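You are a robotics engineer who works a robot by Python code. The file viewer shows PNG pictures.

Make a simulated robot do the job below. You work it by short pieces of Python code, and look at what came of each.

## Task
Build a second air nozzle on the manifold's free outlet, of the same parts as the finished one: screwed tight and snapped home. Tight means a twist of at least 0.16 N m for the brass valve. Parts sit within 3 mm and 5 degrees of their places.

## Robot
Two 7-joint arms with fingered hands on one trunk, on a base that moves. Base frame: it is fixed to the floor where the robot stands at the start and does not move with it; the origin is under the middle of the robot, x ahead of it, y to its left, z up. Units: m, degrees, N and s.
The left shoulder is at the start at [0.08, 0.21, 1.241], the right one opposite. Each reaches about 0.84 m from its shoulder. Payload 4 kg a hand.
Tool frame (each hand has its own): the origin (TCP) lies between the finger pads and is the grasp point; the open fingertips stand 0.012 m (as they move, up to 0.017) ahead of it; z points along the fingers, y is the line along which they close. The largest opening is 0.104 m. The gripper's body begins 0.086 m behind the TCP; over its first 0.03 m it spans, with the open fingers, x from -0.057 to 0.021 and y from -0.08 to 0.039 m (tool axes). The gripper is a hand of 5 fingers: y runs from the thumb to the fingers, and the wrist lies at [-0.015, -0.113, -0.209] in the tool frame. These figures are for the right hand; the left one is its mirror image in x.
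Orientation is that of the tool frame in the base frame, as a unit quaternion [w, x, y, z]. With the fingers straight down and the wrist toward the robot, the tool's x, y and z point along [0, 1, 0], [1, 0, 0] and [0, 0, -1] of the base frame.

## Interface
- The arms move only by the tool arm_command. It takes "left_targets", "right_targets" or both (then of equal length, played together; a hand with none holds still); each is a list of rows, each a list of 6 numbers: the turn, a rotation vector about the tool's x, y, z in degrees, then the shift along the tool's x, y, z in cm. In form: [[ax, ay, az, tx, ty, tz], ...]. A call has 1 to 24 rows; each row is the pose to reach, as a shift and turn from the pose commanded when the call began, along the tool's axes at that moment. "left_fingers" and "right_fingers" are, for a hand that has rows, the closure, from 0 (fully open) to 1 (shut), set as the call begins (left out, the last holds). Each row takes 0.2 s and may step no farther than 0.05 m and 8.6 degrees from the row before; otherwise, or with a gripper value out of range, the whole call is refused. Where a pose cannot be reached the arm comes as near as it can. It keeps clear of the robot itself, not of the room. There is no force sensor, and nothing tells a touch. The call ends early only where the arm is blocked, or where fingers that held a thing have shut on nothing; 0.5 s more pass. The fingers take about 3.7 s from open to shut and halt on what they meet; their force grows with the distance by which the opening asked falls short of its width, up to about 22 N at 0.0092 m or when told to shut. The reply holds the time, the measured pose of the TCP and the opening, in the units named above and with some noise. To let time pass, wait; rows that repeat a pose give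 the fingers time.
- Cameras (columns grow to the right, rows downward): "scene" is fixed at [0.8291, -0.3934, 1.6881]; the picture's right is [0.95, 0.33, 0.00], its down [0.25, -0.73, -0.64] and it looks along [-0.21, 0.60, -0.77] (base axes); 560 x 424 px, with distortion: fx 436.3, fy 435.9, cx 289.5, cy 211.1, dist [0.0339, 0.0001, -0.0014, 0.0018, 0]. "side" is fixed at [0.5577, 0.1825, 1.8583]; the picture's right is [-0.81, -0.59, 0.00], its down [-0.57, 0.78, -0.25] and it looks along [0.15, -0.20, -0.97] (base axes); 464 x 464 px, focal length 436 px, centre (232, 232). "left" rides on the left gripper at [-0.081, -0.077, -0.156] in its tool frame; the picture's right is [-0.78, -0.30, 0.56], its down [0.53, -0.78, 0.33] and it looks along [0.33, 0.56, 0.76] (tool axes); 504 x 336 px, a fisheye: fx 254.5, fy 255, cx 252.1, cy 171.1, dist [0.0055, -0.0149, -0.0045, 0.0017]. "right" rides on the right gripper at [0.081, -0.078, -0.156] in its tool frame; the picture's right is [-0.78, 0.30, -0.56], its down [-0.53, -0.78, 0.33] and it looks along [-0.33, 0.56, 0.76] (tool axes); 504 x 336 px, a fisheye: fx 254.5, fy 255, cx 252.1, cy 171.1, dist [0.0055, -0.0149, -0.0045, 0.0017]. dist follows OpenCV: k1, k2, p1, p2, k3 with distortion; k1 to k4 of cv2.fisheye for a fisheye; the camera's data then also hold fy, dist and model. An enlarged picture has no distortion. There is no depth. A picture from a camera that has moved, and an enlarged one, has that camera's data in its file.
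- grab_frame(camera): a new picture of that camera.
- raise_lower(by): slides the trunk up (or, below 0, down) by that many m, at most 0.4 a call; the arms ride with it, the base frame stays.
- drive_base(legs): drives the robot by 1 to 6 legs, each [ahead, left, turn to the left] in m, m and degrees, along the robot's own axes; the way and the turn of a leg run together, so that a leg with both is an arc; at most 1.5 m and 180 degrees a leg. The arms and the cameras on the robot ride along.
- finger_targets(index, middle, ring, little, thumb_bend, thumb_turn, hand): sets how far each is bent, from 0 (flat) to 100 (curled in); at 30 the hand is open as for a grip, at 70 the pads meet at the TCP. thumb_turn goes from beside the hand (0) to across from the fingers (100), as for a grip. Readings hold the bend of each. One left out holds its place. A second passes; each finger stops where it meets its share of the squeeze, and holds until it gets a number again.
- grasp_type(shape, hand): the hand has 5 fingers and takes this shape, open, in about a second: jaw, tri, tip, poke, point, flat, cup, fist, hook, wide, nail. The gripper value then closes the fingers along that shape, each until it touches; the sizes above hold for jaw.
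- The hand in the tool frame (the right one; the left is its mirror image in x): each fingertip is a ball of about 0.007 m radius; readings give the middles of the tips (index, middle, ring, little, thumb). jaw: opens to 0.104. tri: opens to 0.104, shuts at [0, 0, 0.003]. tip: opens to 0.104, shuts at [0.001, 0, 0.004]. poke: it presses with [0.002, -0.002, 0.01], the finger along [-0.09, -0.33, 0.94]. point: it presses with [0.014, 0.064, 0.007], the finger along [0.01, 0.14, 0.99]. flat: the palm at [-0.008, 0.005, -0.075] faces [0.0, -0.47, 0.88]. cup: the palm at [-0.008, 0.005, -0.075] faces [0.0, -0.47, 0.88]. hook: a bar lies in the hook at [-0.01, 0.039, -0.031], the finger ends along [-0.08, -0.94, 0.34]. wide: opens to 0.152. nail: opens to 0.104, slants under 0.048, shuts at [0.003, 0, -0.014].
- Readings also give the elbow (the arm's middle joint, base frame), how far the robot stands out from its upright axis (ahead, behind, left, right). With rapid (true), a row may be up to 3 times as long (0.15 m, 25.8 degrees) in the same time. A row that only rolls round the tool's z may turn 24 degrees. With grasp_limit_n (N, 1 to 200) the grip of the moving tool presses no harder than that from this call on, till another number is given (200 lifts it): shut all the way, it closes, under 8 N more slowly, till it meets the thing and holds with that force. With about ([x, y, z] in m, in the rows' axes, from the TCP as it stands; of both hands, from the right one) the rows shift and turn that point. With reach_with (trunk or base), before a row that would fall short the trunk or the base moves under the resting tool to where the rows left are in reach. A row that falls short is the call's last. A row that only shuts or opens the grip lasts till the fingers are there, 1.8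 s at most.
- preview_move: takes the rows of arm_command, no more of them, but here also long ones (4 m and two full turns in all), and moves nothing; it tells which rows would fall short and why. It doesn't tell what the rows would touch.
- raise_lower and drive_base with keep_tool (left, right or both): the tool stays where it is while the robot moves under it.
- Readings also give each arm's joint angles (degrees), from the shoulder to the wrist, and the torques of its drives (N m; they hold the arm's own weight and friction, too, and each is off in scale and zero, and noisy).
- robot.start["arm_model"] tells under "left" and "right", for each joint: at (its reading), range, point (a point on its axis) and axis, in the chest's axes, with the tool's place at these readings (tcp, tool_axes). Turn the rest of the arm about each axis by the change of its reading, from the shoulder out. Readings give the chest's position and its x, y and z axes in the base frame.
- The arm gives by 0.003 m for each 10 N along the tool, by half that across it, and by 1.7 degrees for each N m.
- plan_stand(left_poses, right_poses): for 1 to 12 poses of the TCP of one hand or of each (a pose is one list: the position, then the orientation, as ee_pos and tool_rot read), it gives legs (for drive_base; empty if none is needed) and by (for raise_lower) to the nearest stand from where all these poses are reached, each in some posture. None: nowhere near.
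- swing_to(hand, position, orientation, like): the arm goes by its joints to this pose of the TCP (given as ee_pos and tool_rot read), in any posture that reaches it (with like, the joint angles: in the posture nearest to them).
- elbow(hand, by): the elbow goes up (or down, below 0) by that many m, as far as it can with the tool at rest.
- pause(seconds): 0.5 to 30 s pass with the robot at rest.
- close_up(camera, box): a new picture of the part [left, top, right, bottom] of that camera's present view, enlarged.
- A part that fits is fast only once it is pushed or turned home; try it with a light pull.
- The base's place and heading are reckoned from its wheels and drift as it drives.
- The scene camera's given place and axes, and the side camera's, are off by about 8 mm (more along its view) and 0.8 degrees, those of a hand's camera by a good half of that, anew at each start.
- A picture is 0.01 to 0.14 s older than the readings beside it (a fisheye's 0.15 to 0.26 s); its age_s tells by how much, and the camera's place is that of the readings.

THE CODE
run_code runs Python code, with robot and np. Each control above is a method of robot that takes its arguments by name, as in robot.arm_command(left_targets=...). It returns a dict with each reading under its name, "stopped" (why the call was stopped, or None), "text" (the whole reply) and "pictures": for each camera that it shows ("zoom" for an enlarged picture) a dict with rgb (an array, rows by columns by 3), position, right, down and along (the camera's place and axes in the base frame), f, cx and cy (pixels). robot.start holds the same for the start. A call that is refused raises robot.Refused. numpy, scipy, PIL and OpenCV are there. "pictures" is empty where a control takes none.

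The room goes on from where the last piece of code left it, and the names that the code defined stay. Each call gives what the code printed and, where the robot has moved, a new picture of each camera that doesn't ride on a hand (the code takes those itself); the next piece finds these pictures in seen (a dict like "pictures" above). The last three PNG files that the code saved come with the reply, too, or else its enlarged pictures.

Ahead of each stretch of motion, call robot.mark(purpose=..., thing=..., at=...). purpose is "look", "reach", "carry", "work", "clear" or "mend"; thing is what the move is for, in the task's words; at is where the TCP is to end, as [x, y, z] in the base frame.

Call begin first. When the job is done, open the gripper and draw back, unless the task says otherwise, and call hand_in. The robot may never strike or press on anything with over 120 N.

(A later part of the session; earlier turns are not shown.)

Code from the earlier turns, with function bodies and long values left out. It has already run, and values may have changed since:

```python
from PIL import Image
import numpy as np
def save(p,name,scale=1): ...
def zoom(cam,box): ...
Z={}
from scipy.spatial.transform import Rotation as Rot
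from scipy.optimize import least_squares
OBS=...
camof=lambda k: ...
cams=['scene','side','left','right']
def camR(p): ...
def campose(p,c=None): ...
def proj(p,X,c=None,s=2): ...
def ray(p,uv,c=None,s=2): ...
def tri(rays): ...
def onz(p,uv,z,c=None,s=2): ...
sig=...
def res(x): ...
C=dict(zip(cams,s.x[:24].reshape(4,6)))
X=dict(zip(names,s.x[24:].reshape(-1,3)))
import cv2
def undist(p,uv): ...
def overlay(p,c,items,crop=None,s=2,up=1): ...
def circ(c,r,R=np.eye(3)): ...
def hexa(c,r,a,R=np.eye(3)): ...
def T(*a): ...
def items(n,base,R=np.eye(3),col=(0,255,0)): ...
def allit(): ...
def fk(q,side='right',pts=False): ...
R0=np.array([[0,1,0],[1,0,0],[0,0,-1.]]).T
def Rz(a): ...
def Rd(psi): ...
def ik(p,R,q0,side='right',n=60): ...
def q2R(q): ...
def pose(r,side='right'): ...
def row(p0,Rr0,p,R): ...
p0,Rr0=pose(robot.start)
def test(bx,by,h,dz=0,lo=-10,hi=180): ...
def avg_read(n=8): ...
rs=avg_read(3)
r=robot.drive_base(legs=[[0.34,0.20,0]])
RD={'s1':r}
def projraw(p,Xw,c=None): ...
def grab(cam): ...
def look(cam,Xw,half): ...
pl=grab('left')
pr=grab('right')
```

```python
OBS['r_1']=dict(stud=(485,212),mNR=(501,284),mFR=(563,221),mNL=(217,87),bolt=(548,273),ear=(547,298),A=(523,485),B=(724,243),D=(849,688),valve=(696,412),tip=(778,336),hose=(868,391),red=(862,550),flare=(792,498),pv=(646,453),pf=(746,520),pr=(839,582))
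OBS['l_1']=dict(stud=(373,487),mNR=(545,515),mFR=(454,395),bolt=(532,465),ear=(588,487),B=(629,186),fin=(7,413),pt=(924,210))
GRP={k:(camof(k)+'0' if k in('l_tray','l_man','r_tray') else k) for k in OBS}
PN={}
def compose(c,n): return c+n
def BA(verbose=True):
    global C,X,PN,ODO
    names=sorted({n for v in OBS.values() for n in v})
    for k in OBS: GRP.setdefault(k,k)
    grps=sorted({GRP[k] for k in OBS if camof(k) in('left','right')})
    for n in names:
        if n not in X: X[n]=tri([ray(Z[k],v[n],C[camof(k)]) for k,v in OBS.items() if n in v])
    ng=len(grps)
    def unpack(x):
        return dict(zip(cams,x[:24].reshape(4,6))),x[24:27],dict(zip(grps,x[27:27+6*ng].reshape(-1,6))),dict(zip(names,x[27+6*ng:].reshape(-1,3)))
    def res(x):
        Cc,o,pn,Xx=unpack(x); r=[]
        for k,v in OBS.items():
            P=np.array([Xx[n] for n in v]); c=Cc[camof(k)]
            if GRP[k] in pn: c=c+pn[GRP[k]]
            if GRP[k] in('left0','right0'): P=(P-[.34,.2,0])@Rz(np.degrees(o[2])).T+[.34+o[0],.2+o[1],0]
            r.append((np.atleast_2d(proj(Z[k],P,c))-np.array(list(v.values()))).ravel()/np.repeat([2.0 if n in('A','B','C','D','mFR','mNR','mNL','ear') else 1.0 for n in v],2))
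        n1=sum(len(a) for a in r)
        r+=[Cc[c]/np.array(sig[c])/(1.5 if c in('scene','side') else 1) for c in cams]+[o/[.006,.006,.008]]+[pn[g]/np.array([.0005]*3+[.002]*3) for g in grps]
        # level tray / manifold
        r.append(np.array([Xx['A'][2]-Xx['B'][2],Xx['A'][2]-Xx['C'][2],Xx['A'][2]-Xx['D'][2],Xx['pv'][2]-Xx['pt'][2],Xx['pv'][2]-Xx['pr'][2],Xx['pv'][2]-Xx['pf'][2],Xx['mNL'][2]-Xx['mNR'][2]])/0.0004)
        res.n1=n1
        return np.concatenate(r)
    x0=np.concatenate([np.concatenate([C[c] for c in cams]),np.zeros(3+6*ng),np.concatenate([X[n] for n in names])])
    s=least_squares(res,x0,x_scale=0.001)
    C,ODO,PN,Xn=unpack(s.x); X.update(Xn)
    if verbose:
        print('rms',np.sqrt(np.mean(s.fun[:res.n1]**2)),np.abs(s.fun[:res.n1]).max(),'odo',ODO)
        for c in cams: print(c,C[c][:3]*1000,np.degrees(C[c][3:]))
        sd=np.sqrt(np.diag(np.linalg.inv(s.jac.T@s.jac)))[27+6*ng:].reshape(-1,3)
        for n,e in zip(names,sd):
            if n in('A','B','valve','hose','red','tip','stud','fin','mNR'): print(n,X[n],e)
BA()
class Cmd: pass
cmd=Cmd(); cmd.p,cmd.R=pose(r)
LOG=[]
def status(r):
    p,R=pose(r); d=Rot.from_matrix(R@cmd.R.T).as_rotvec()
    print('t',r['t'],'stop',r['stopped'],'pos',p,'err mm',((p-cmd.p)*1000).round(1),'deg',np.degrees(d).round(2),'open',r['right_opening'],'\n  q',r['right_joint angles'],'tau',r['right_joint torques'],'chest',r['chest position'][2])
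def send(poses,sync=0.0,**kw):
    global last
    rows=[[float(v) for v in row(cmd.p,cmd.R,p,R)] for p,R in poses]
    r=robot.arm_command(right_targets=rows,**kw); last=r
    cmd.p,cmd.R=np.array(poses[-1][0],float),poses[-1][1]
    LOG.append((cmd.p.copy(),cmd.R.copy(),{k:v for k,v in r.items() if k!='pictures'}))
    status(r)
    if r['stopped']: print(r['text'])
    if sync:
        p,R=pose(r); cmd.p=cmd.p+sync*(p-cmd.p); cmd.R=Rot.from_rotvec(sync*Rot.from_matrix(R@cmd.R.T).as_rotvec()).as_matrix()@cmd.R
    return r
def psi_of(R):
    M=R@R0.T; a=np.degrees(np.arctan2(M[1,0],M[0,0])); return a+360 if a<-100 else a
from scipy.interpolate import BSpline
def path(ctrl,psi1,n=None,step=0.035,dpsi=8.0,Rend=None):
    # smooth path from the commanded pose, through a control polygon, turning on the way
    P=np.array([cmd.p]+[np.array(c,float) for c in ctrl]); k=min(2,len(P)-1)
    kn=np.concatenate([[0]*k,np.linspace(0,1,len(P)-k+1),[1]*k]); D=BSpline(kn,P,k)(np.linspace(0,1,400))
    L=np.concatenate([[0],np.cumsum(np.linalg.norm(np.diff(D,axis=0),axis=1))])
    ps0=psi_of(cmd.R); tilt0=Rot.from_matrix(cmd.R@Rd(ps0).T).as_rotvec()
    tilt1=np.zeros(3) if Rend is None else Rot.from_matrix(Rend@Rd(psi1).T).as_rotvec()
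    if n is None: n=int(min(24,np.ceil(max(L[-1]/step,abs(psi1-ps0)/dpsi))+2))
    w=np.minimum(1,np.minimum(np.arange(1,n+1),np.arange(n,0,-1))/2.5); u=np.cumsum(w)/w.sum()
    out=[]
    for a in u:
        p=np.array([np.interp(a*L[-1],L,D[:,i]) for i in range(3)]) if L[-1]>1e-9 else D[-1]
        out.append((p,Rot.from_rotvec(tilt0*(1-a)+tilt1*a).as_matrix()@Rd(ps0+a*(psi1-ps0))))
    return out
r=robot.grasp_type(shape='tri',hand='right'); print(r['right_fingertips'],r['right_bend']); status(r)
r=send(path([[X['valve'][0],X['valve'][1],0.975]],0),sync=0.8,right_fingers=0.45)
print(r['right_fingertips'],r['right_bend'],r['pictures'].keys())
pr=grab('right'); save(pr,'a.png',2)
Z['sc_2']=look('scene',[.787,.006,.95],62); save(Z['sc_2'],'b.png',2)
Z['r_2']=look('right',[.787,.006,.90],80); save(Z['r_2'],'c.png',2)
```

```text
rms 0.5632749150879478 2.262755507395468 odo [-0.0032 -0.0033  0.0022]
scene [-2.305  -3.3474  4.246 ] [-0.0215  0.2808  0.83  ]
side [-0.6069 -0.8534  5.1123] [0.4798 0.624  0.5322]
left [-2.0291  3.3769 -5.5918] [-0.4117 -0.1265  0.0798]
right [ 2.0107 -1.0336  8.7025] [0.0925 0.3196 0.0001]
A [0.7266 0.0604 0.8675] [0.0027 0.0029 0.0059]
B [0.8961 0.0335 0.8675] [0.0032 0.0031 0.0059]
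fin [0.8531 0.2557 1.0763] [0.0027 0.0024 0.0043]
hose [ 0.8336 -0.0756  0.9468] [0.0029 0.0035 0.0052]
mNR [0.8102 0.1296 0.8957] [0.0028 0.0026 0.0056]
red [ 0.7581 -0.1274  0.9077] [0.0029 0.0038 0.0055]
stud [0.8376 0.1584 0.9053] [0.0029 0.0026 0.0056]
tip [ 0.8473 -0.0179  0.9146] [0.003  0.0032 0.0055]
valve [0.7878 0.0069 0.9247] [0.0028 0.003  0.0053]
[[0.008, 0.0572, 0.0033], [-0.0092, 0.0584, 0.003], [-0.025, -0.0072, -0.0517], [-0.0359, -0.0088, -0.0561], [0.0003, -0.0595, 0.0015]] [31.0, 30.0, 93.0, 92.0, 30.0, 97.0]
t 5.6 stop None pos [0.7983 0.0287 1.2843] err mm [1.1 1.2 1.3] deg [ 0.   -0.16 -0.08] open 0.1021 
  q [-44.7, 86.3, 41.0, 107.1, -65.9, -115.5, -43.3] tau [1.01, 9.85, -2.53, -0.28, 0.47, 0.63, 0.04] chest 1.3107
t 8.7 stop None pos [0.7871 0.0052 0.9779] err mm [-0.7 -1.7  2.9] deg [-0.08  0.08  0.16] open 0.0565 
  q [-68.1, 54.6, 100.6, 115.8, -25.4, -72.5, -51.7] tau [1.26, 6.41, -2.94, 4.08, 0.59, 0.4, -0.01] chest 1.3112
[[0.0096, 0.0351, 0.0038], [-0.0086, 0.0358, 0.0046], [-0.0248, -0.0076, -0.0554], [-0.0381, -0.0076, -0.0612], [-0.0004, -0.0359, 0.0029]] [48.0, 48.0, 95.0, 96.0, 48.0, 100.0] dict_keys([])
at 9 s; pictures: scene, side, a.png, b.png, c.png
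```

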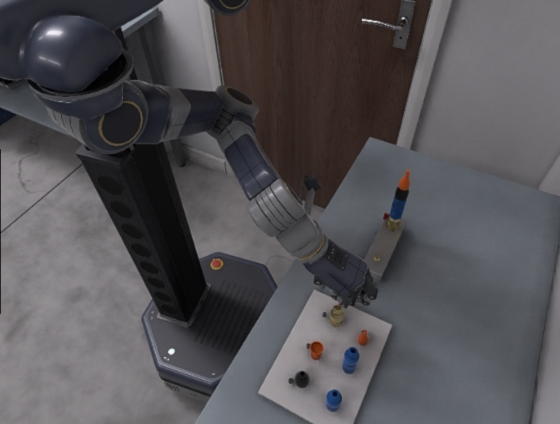

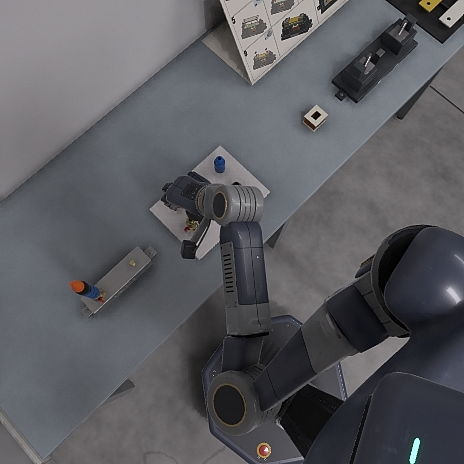

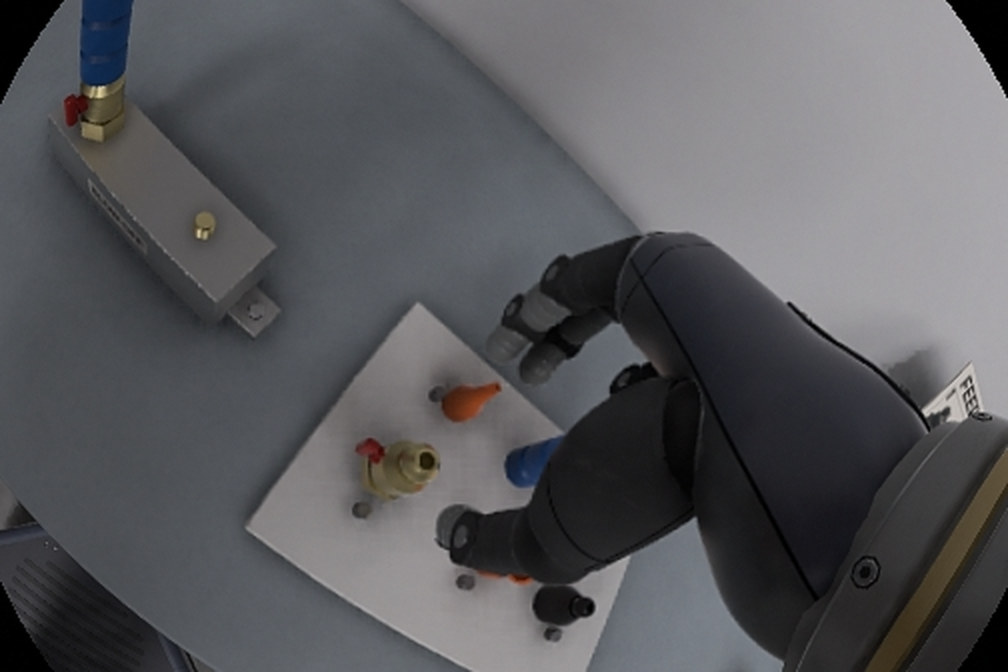

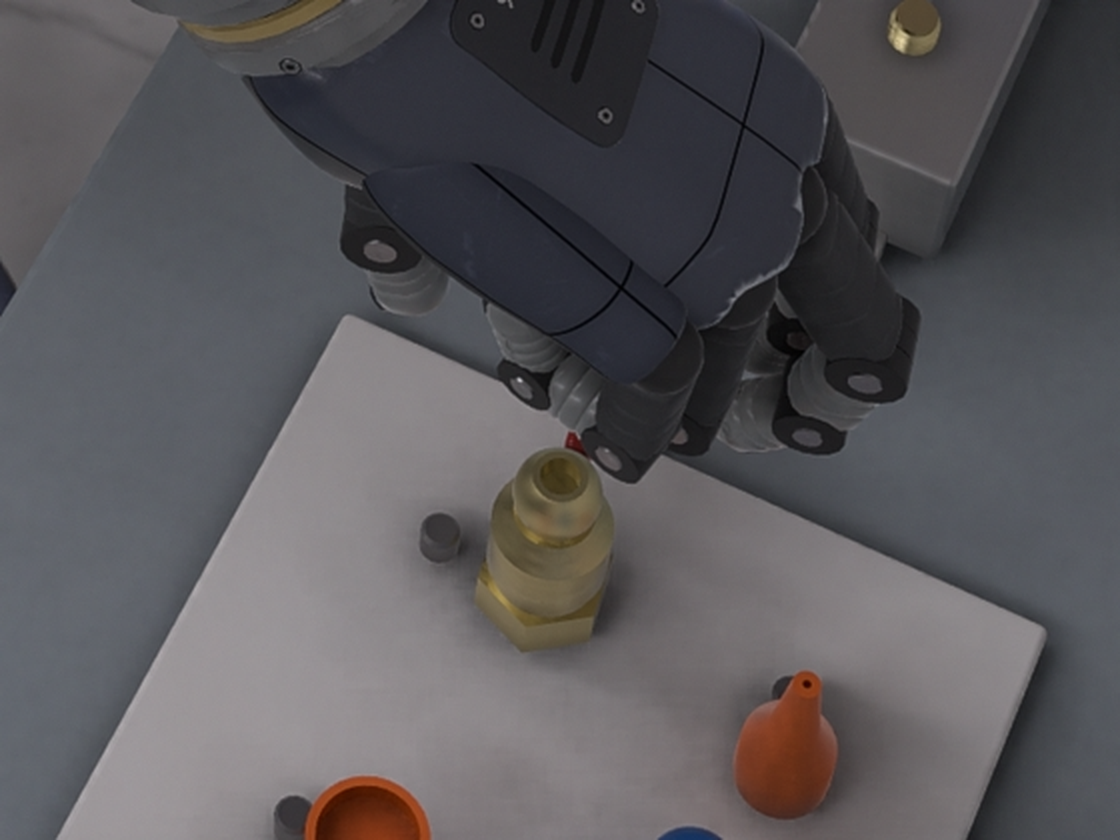

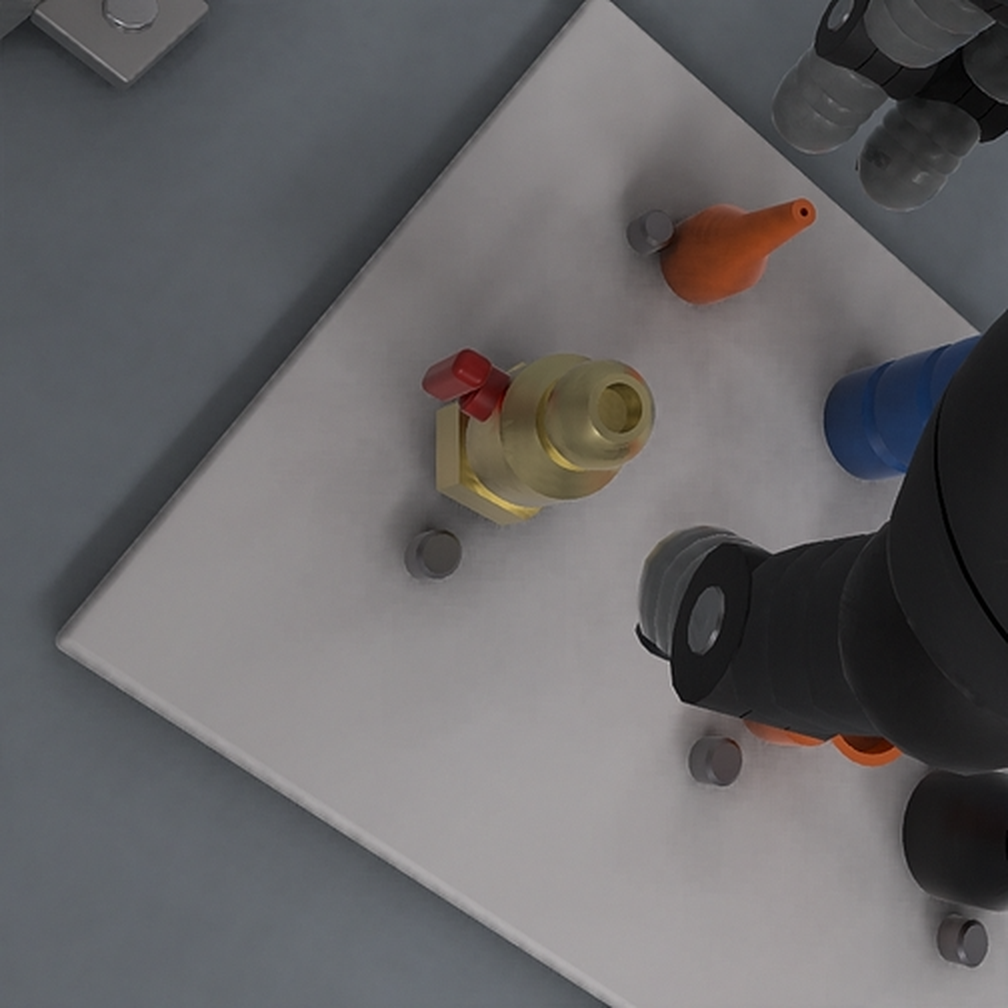

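```python
RD['s2']=r
Z['r_2m']=look('right',[.835,.19,.90],72); save(Z['r_2m'],'a.png',2)
p,R=pose(r); tips=p+np.array(r['right_fingertips'])@R.T
def sph(pc,c,X_,rad):
    Rc,t=campose(pc,c); d=X_-t; D=np.linalg.norm(d); d/=D; a=np.cross(d,[0,0,1.]); a/=np.linalg.norm(a); b=np.cross(d,a)
    return circ(X_,rad/np.sqrt(1-(rad/D)**2),np.array([a,b,d]).T)
Z['r_2f']=look('right',p+R@[0,0.005,0],75)
overlay(Z['r_2f'],C['right'],[(sph(Z['r_2f'],C['right'],t,0.007),(0,255,0)) for t in tips]).save('b.png')
overlay(Z['sc_2'],C['scene'],[(sph(Z['sc_2'],C['scene'],t,0.007),(0,255,0)) for t in tips]).save('c.png')
print(R.T@(Z['r_2']['position']-p), R.T@camR(Z['r_2']))
p_,R_=pose(RD['s1']);print(R_.T@(Z['r_1']['position']-p_), R_.T@camR(Z['r_1']))
```

```text
[ 0.0834 -0.0794 -0.1565] [[-0.7756 -0.535  -0.335 ]
 [ 0.2958 -0.7769  0.5558]
 [-0.5576  0.332   0.7608]]
[ 0.0825 -0.0788 -0.1583] [[-0.7756 -0.5347 -0.3356]
 [ 0.2949 -0.7769  0.5564]
 [-0.5582  0.3325  0.7602]]
at 9 s; pictures: a.png, b.png, c.png
```

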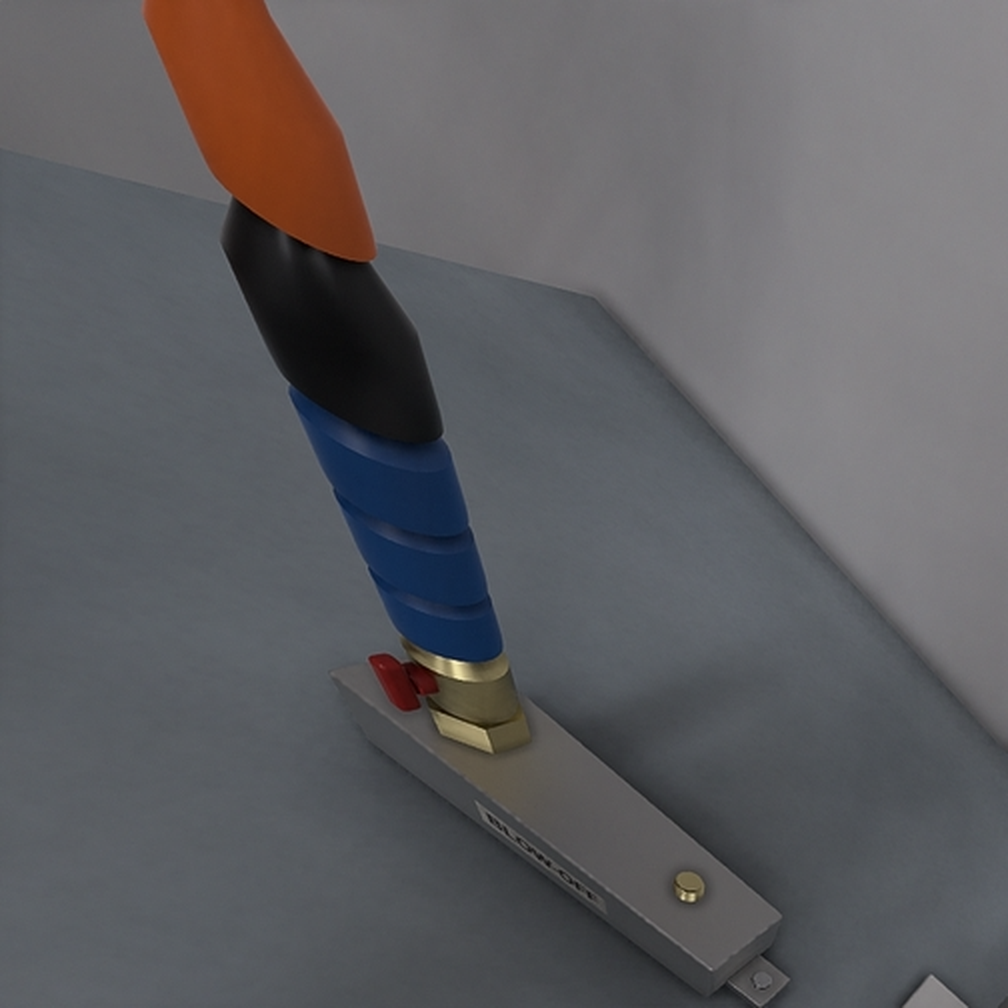

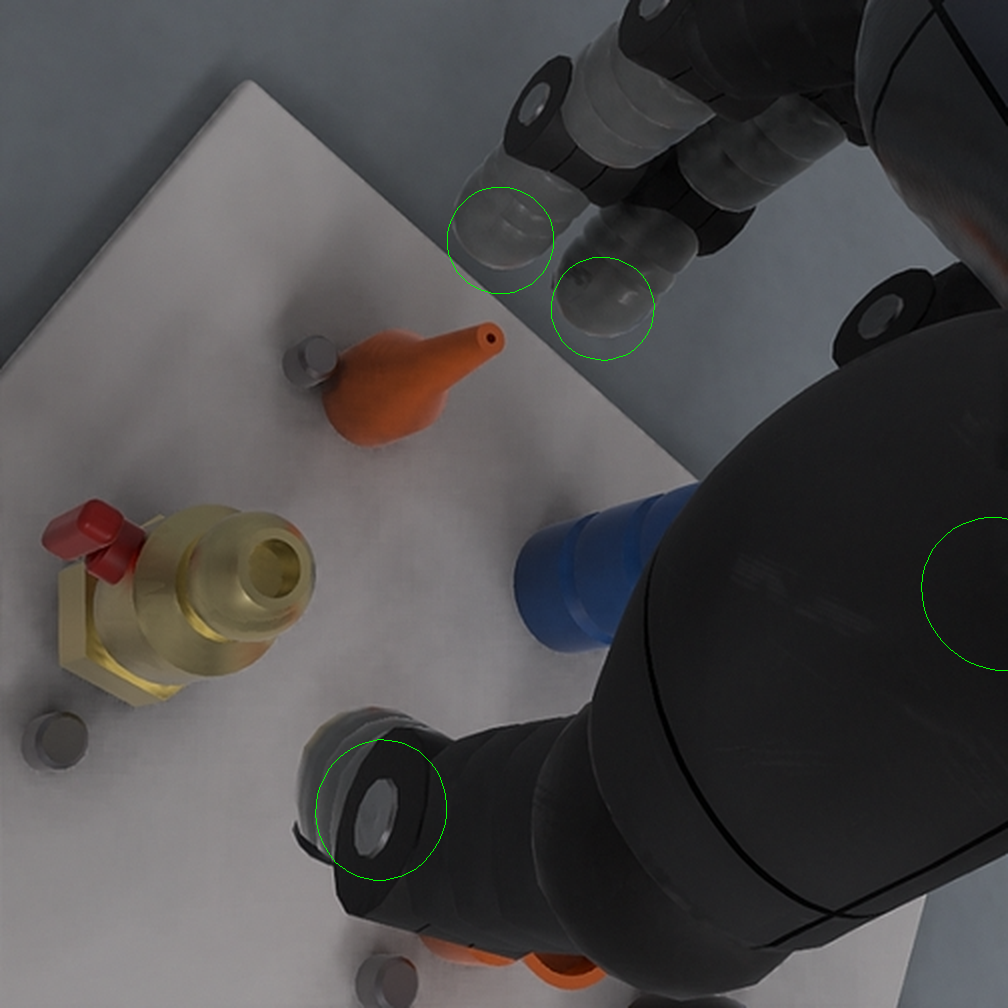

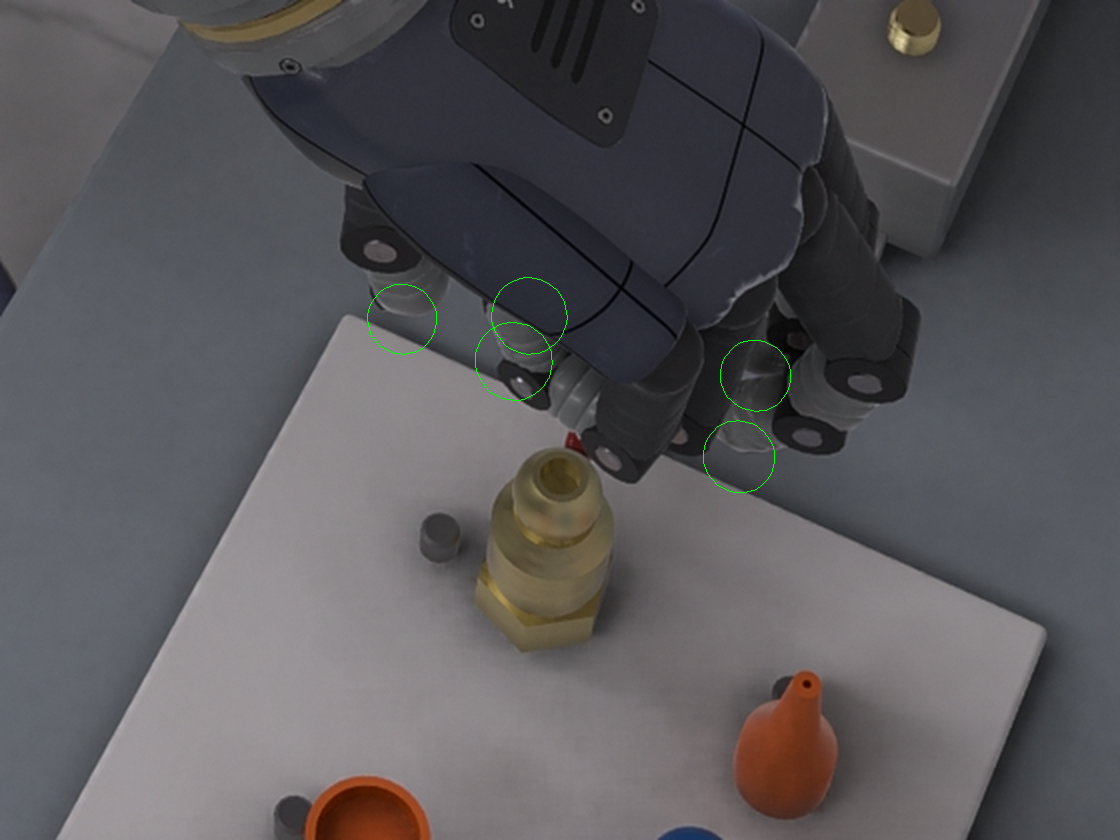

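```python
CAMOFF=np.array([0.081,-0.078,-0.156]); RTC=np.array([[-0.7756,-0.5349,-0.3353],[0.2953,-0.7769,0.5561],[-0.5579,0.3322,0.7605]]); U,_,Vt=np.linalg.svd(RTC); RTC=U@Vt
def tcp_from_cam(pc):
    R=camR(pc)@RTC.T; return pc['position']-R@CAMOFF,R
OBS['r_2']=dict(valve=(617,408),tip=(804,212),pv=(437,553),pf=(720,760),pr=(968,939),pt=(655,228),A=(61,641),bolt=(131,7),ear=(126,83))
OBS['r_2m']=dict(stud=(689,881),mNR=(712,969),mFR=(782,916),bolt=(763,980))
OBS['r_2f']=dict(valve=(274,569),tip=(490,338),pv=(60,739),pt=(316,357),F_i2=(503,220),F_m2=(604,287),F_t2=(368,780))
OBS['sc_2']=dict(valve=(560,478),tip=(806,684),pv=(440,532),F_t2=(410,280),F_m2=(752,418))
for k in('r_2','r_2m','r_2f'): GRP[k]='r2'
p,R=tcp_from_cam(Z['r_2']); p=(p*2+pose(r)[0])/3; tips=p+np.array(r['right_fingertips'])@R.T
PRI={'F_i2':tips[0],'F_m2':tips[1],'F_t2':tips[4]}; X.update(PRI)
def BA(verbose=True):
    global C,X,PN,ODO
    names=sorted({n for v in OBS.values() for n in v})
    for k in OBS: GRP.setdefault(k,k)
    grps=sorted({GRP[k] for k in OBS if camof(k) in('left','right')})
    for n in names:
        if n not in X: X[n]=tri([ray(Z[k],v[n],C[camof(k)]) for k,v in OBS.items() if n in v])
    ng=len(grps)
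    def unpack(x):
        return dict(zip(cams,x[:24].reshape(4,6))),x[24:27],dict(zip(grps,x[27:27+6*ng].reshape(-1,6))),dict(zip(names,x[27+6*ng:].reshape(-1,3)))
    def res(x):
        Cc,o,pn,Xx=unpack(x); r=[]
        for k,v in OBS.items():
            P=np.array([Xx[n] for n in v]); c=Cc[camof(k)]
            if GRP[k] in pn: c=c+pn[GRP[k]]
            if GRP[k] in('left0','right0'): P=(P-[.34,.2,0])@Rz(np.degrees(o[2])).T+[.34+o[0],.2+o[1],0]
            r.append((np.atleast_2d(proj(Z[k],P,c))-np.array(list(v.values()))).ravel()/np.repeat([2.5 if n in('A','B','C','D','mFR','mNR','mNL','ear') else 5 if n[:2]=='F_' else 1.0 for n in v],2))
        n1=sum(len(a) for a in r)
        r+=[Cc[c]/np.array(sig[c])/(1.5 if c in('scene','side') else 1.3) for c in cams]+[o/[.006,.006,.008]]+[pn[g]/np.array([.0007]*3+[.002]*3) for g in grps]
        r.append(np.array([Xx['A'][2]-Xx['B'][2],Xx['A'][2]-Xx['C'][2],Xx['A'][2]-Xx['D'][2],Xx['pv'][2]-Xx['pt'][2],Xx['pv'][2]-Xx['pr'][2],Xx['pv'][2]-Xx['pf'][2],Xx['mNL'][2]-Xx['mNR'][2]])/0.0004)
        r+=[(Xx[n]-v)/0.001 for n,v in PRI.items()]
        res.n1=n1
        return np.concatenate(r)
    x0=np.concatenate([np.concatenate([C[c] for c in cams]),np.zeros(3+6*ng),np.concatenate([X[n] for n in names])])
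    s=least_squares(res,x0,x_scale=0.001)
    C,ODO,PN,Xn=unpack(s.x); X.update(Xn)
    if verbose:
        print('rms',np.sqrt(np.mean(s.fun[:res.n1]**2)),np.abs(s.fun[:res.n1]).max(),'odo',ODO)
        for c in cams: print(c,C[c][:3]*1000,np.degrees(C[c][3:]))
        for g in PN: print(g,(PN[g][:3]*1000).round(1),np.degrees(PN[g][3:]).round(2))
        sd=np.sqrt(np.diag(np.linalg.inv(s.jac.T@s.jac)))[27+6*ng:].reshape(-1,3)
        for n,e in zip(names,sd):
            if n in('A','B','valve','hose','red','tip','stud','fin','mNR'): print(n,X[n],e)
        for n in PRI: print(n,(X[n]-PRI[n])*1000)
BA()
```

```text
rms 0.5675753940990214 2.317983266519036 odo [ 0.001  -0.0004  0.0027]
scene [-4.0196  1.5588 -2.3308] [0.0008 0.1502 0.8045]
side [ 2.0988 -0.4702  0.6764] [0.4229 0.6915 0.4363]
left [-2.2666  5.941  -5.7511] [-0.5866 -0.1101  0.0626]
right [1.3704 0.9158 9.2391] [-0.0353  0.2508 -0.1184]
l_1 [ 0.  -0.  -0.3] [ 0.01  0.03 -0.06]
left0 [-0.1  0.2  0.2] [-0.06 -0.03  0.07]
r2 [-0.   0.1 -0.3] [-0.09 -0.04 -0.  ]
r_1 [-0.1 -0.2  0.3] [0.08 0.03 0.  ]
right0 [0.2 0.1 0.1] [ 0.    0.03 -0.01]
A [0.7246 0.0588 0.8575] [0.0009 0.0009 0.0013]
B [0.896  0.0314 0.8575] [0.001  0.0009 0.0013]
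fin [0.8524 0.2566 1.0697] [0.0012 0.0011 0.0012]
hose [ 0.833  -0.0793  0.9381] [0.0009 0.0008 0.001 ]
mNR [0.8088 0.1287 0.8865] [0.001  0.0009 0.0013]
red [ 0.7564 -0.1319  0.8985] [0.0009 0.0009 0.0011]
stud [0.8365 0.158  0.8963] [0.001  0.0009 0.0011]
tip [ 0.8467 -0.0208  0.9057] [0.0008 0.0008 0.0011]
valve [0.7864 0.0043 0.9156] [0.0008 0.0007 0.001 ]
F_i2 [-0.0386 -0.4814  0.1858]
F_m2 [ 0.2661 -0.1739  0.1945]
F_t2 [ 0.0641  0.701  -0.2573]
at 9 s; pictures: none, as the robot has not moved
```

```python
zt=0.858
GOFF=np.array([0.0005,0.001,0])
tgt=np.array([X['valve'][0],X['valve'][1],0.887])-Rd(5)@GOFF
robot.mark(purpose='reach',thing='brass valve',at=[float(a) for a in tgt])
cmd.p=(cmd.p+tcp_from_cam(Z['r_2'])[0])/2
r=send(path([tgt],5,step=0.022),right_fingers=0.57)
def camerr():
    pc=grab('right'); p,R=tcp_from_cam(pc)
    print('  cam tcp',p,'err mm',((p-cmd.p)*1000).round(1),'deg',np.degrees(Rot.from_matrix(R@cmd.R.T).as_rotvec()).round(2)); return p,R
p,R=camerr()
PROF={'valve':[(0.0115,0.013),(0.034,0.013),(0.0495,0.0095),(0.0575,0.0042)],
'hose':[(0,0.0125),(0.057,0.013),(0.072,0.0095),(0.080,0.0042)],
'red':[(0,0.0125),(0.016,0.013),(0.035,0.0065),(0.0405,0.003)],
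'tip':[(0,0.010),(0.014,0.0105),(0.0477,0.0027)]}
Z['r_3']=look('right',p+R@[0,0.005,0.005],70)
tips=p+np.array(r['right_fingertips'])@R.T
overlay(Z['r_3'],C['right'],[(sph(Z['r_3'],C['right'],t,0.007),(0,255,255)) for t in tips]+items('valve',[*X['valve'][:2],zt])).save('a.png')
Z['sc_3']=look('scene',p,47);save(Z['sc_3'],'b.png',2)
```

```text
t 10.5 stop None pos [0.7861 0.0034 0.8862] err mm [ 0.7 -0.3 -0.8] deg [ 0.01 -0.32 -0.38] open 0.0449 
  q [-70.8, 44.9, 111.9, 104.7, -9.8, -63.1, -58.3] tau [1.49, 5.45, -2.64, 5.1, 0.56, 0.41, 0.02] chest 1.3108
  cam tcp [0.7854 0.0054 0.8867] err mm [-0.   1.7 -0.3] deg [ 0.11 -0.22 -0.29]
at 11 s; pictures: scene, side, a.png, b.png
```

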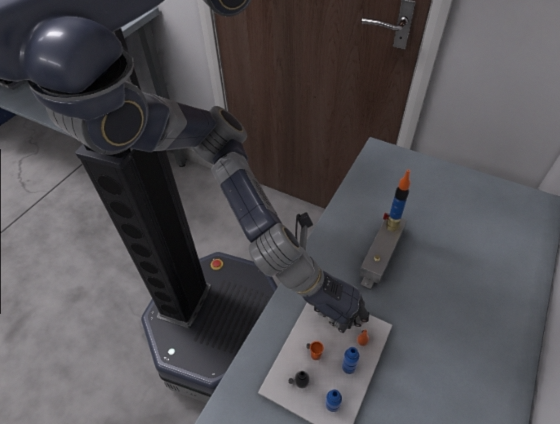

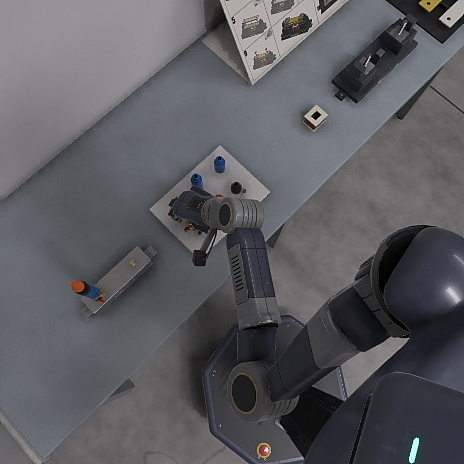

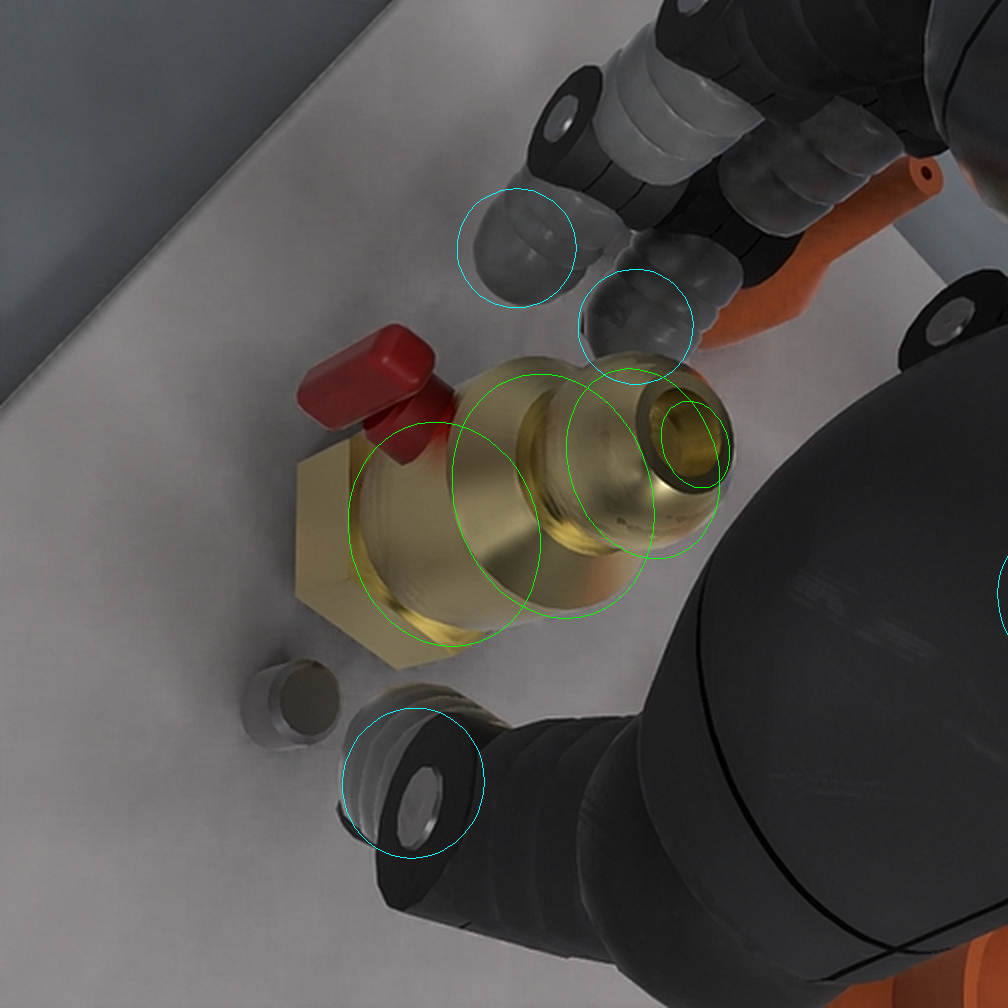

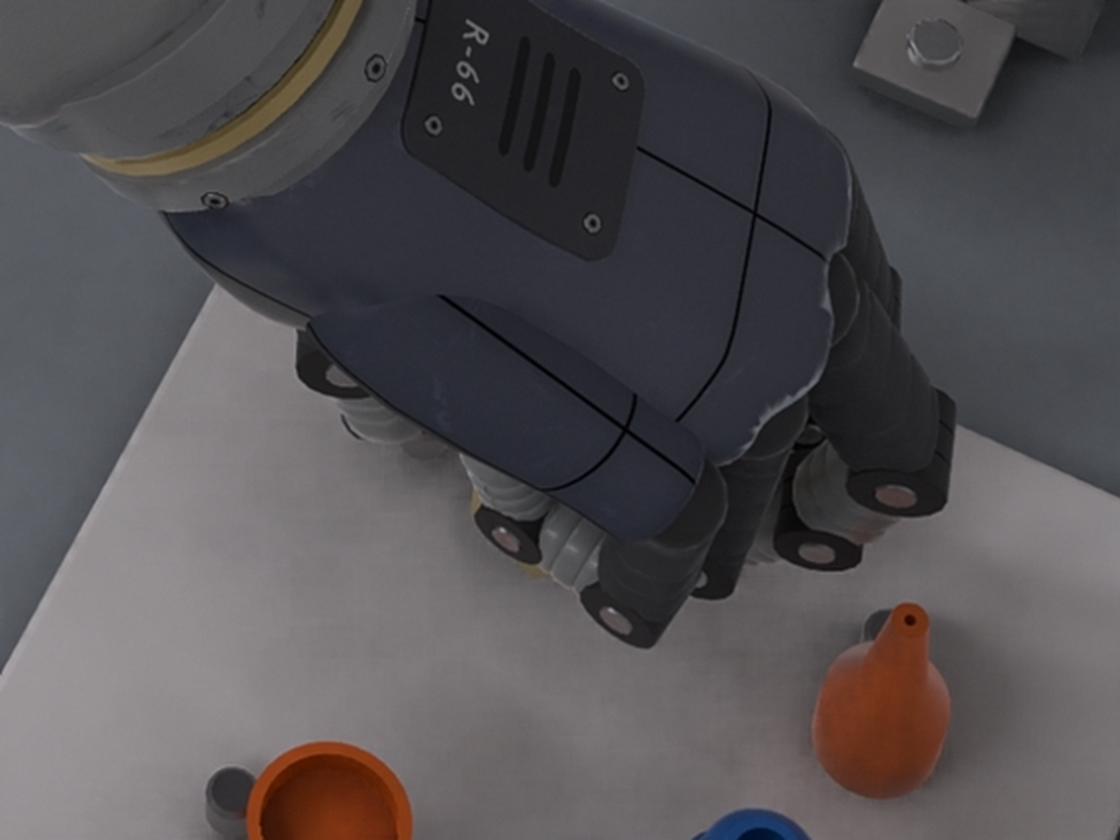

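```python
r=send([(cmd.p,cmd.R)],right_fingers=1.0,grasp_limit_n=15)
print(r['right_fingertips'],r['right_bend'])
p,R=camerr()
Z['r_4']=look('right',p+R@[0,0.005,0.005],70)
tips=p+np.array(r['right_fingertips'])@R.T
overlay(Z['r_4'],C['right'],[(sph(Z['r_4'],C['right'],t,0.007),(0,255,255)) for t in tips]+items('valve',[*X['valve'][:2],zt])).save('a.png')
print([(Z[k]['f'],Z[k]['cx'],Z[k]['cy']) for k in('r_3','r_4')])
```

```text
t 12.4 stop None pos [0.7861 0.0029 0.8863] err mm [ 0.7 -0.8 -0.7] deg [ 0.09 -0.24 -0.38] open 0.021 
  q [-70.8, 44.9, 111.9, 104.7, -9.9, -63.0, -58.3] tau [0.94, 5.65, -2.78, 5.0, 0.63, 0.38, 0.02] chest 1.3108
[[0.0081, 0.0186, 0.0047], [-0.0085, 0.0156, 0.0044], [-0.0247, -0.0067, -0.0606], [-0.0355, -0.0071, -0.0652], [0.0004, -0.0183, 0.0029]] [62.0, 63.0, 99.0, 99.0, 62.0, 100.0]
  cam tcp [0.7853 0.0048 0.8868] err mm [-0.1  1.2 -0.2] deg [ 0.06 -0.23 -0.36]
[(832.8, 275.0, 97.3), (832.8, 275.0, 97.3)]
at 12 s; pictures: scene, side, a.png
```

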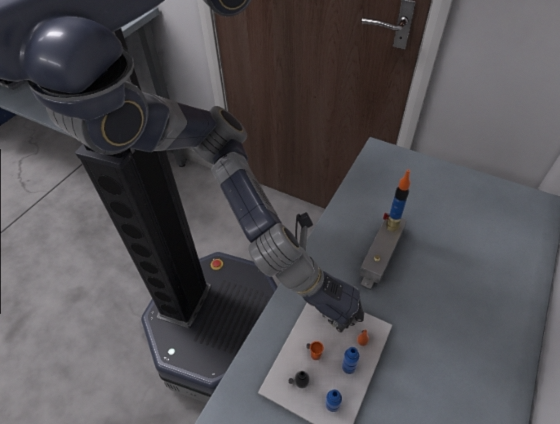

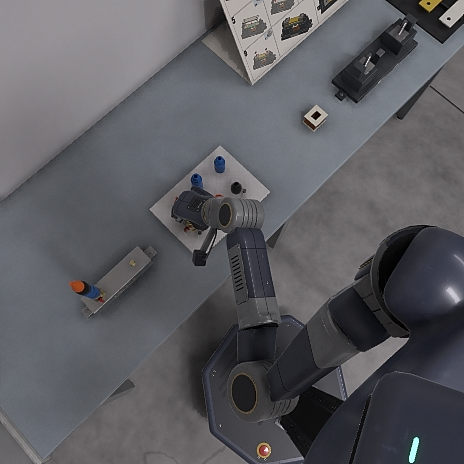

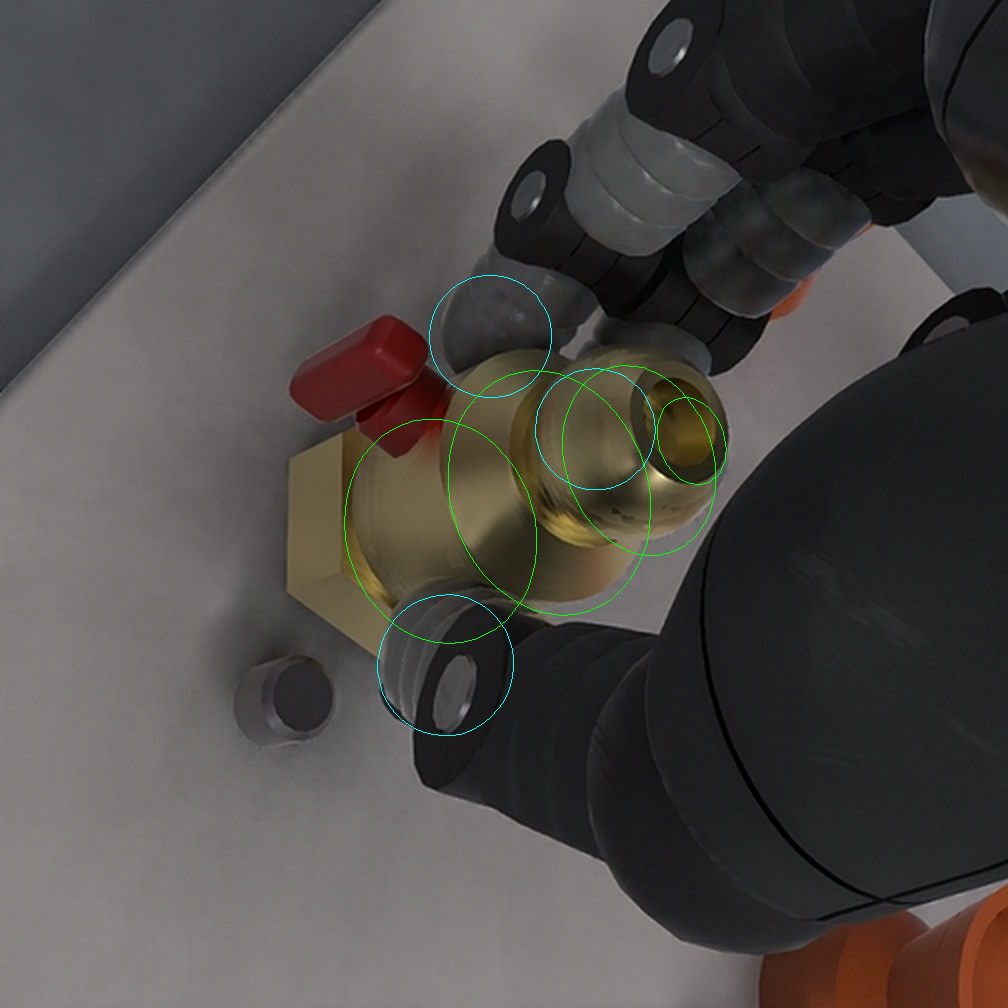

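```python
def preview(poses):
    rows=[[float(v) for v in row(cmd.p,cmd.R,p,R)] for p,R in poses]
    t=robot.preview_move(right_targets=rows)['text'].split('\n')[0]; print(t); return t.startswith('every')
ST=X['stud'].copy()
tgt=np.array([ST[0],ST[1],0.957])-Rd(170)@np.array([0,0.0012,0])
ps=path([cmd.p+[0,0,0.04],cmd.p+[0.005,0.02,0.075],tgt],170)
if preview(ps):
    robot.mark(purpose='carry',thing='brass valve',at=[float(ST[0]),float(ST[1]),0.922])
    r=send(ps); print(r['right_fingertips'])
    p,R=camerr()
    Z['r_5']=look('right',p+R@[0,0.005,0.025],70)
    Z['l_5']=look('left',p+[0,0,-0.02],42)
    Z['sd_5']=look('side',p+[0,0,-0.02],39)
    base=p+R@[0,0.0012,0.029]
    it=items('valve',base)+[(circ(ST,0.005),(255,0,255))]
    overlay(Z['r_5'],C['right'],it).save('a.png');overlay(Z['l_5'],C['left'],it).save('b.png');overlay(Z['sd_5'],C['side'],it).save('c.png')
```

```text
every row is in reach
t 17.8 stop None pos [0.8386 0.157  0.956 ] err mm [ 0.9 -0.8 -1. ] deg [-0.01 -0.16 -0.23] open 0.0198 
  q [-28.9, 72.5, 76.8, 24.1, -60.8, -114.7, -163.3] tau [0.89, 14.92, -0.42, 2.3, 0.15, -0.9, 0.04] chest 1.3108
[[0.0084, 0.0182, 0.0039], [-0.0085, 0.0156, 0.0044], [-0.0253, -0.0043, -0.0667], [-0.0368, -0.0064, -0.0698], [0.0002, -0.0168, 0.0024]]
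  cam tcp [0.8394 0.1578 0.9572] err mm [1.6 0.  0.2] deg [-0.12 -0.14 -0.21]
at 18 s; pictures: scene, side, a.png, b.png, c.png
```

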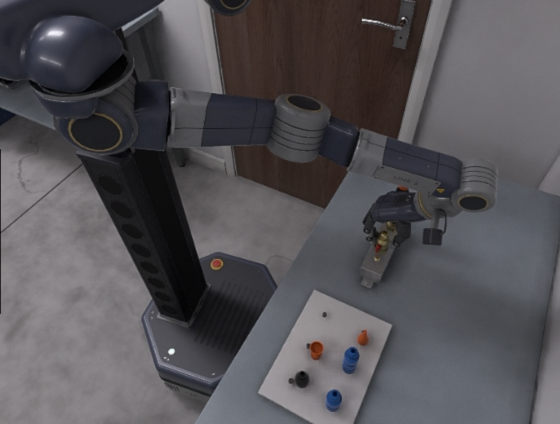

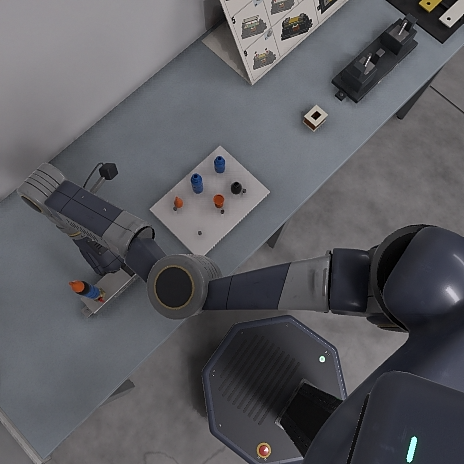

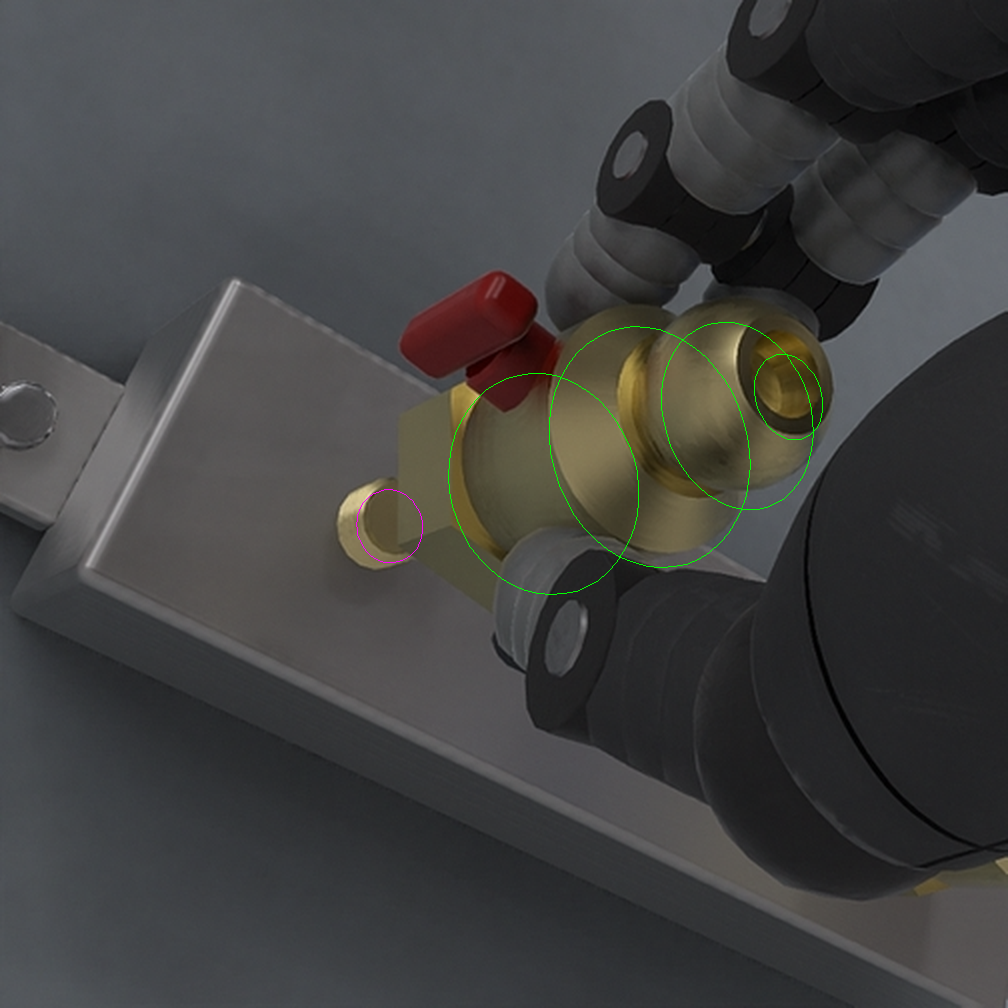

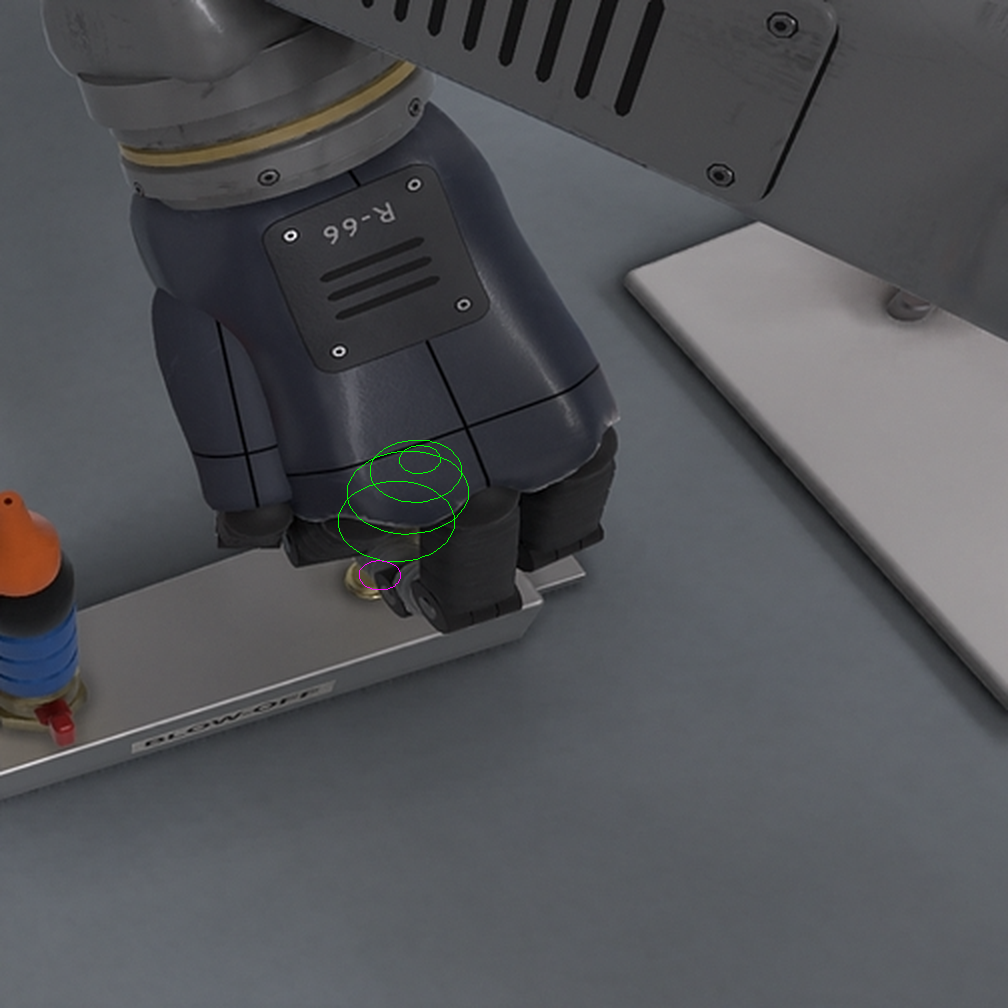

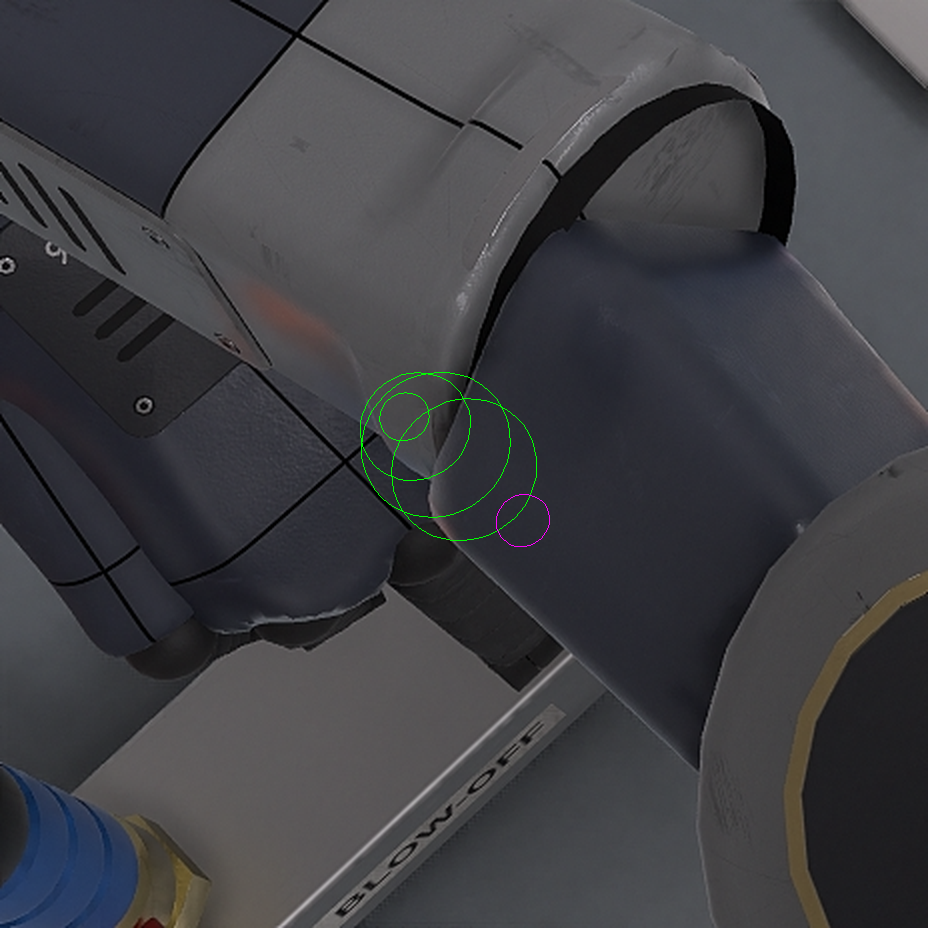

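```python
Z['sc_5']=look('scene',p+[0,0,-0.03],47)
overlay(Z['sc_5'],C['scene'],[],crop=(330,170,780,700),up=2).save('a.png')
overlay(Z['sc_5'],C['scene'],it,crop=(330,170,780,700),up=2).save('b.png')
overlay(Z['r_5'],C['right'],[],crop=(320,230,860,680),up=2).save('c.png')
print([(Z[k]['f'],Z[k]['cx'],Z[k]['cy']) for k in('r_3','r_4','r_5')])
```

```text
[(832.8, 275.0, 97.3), (832.8, 275.0, 97.3), (820.9, 328.2, 78.3)]
at 18 s; pictures: a.png, b.png, c.png
```

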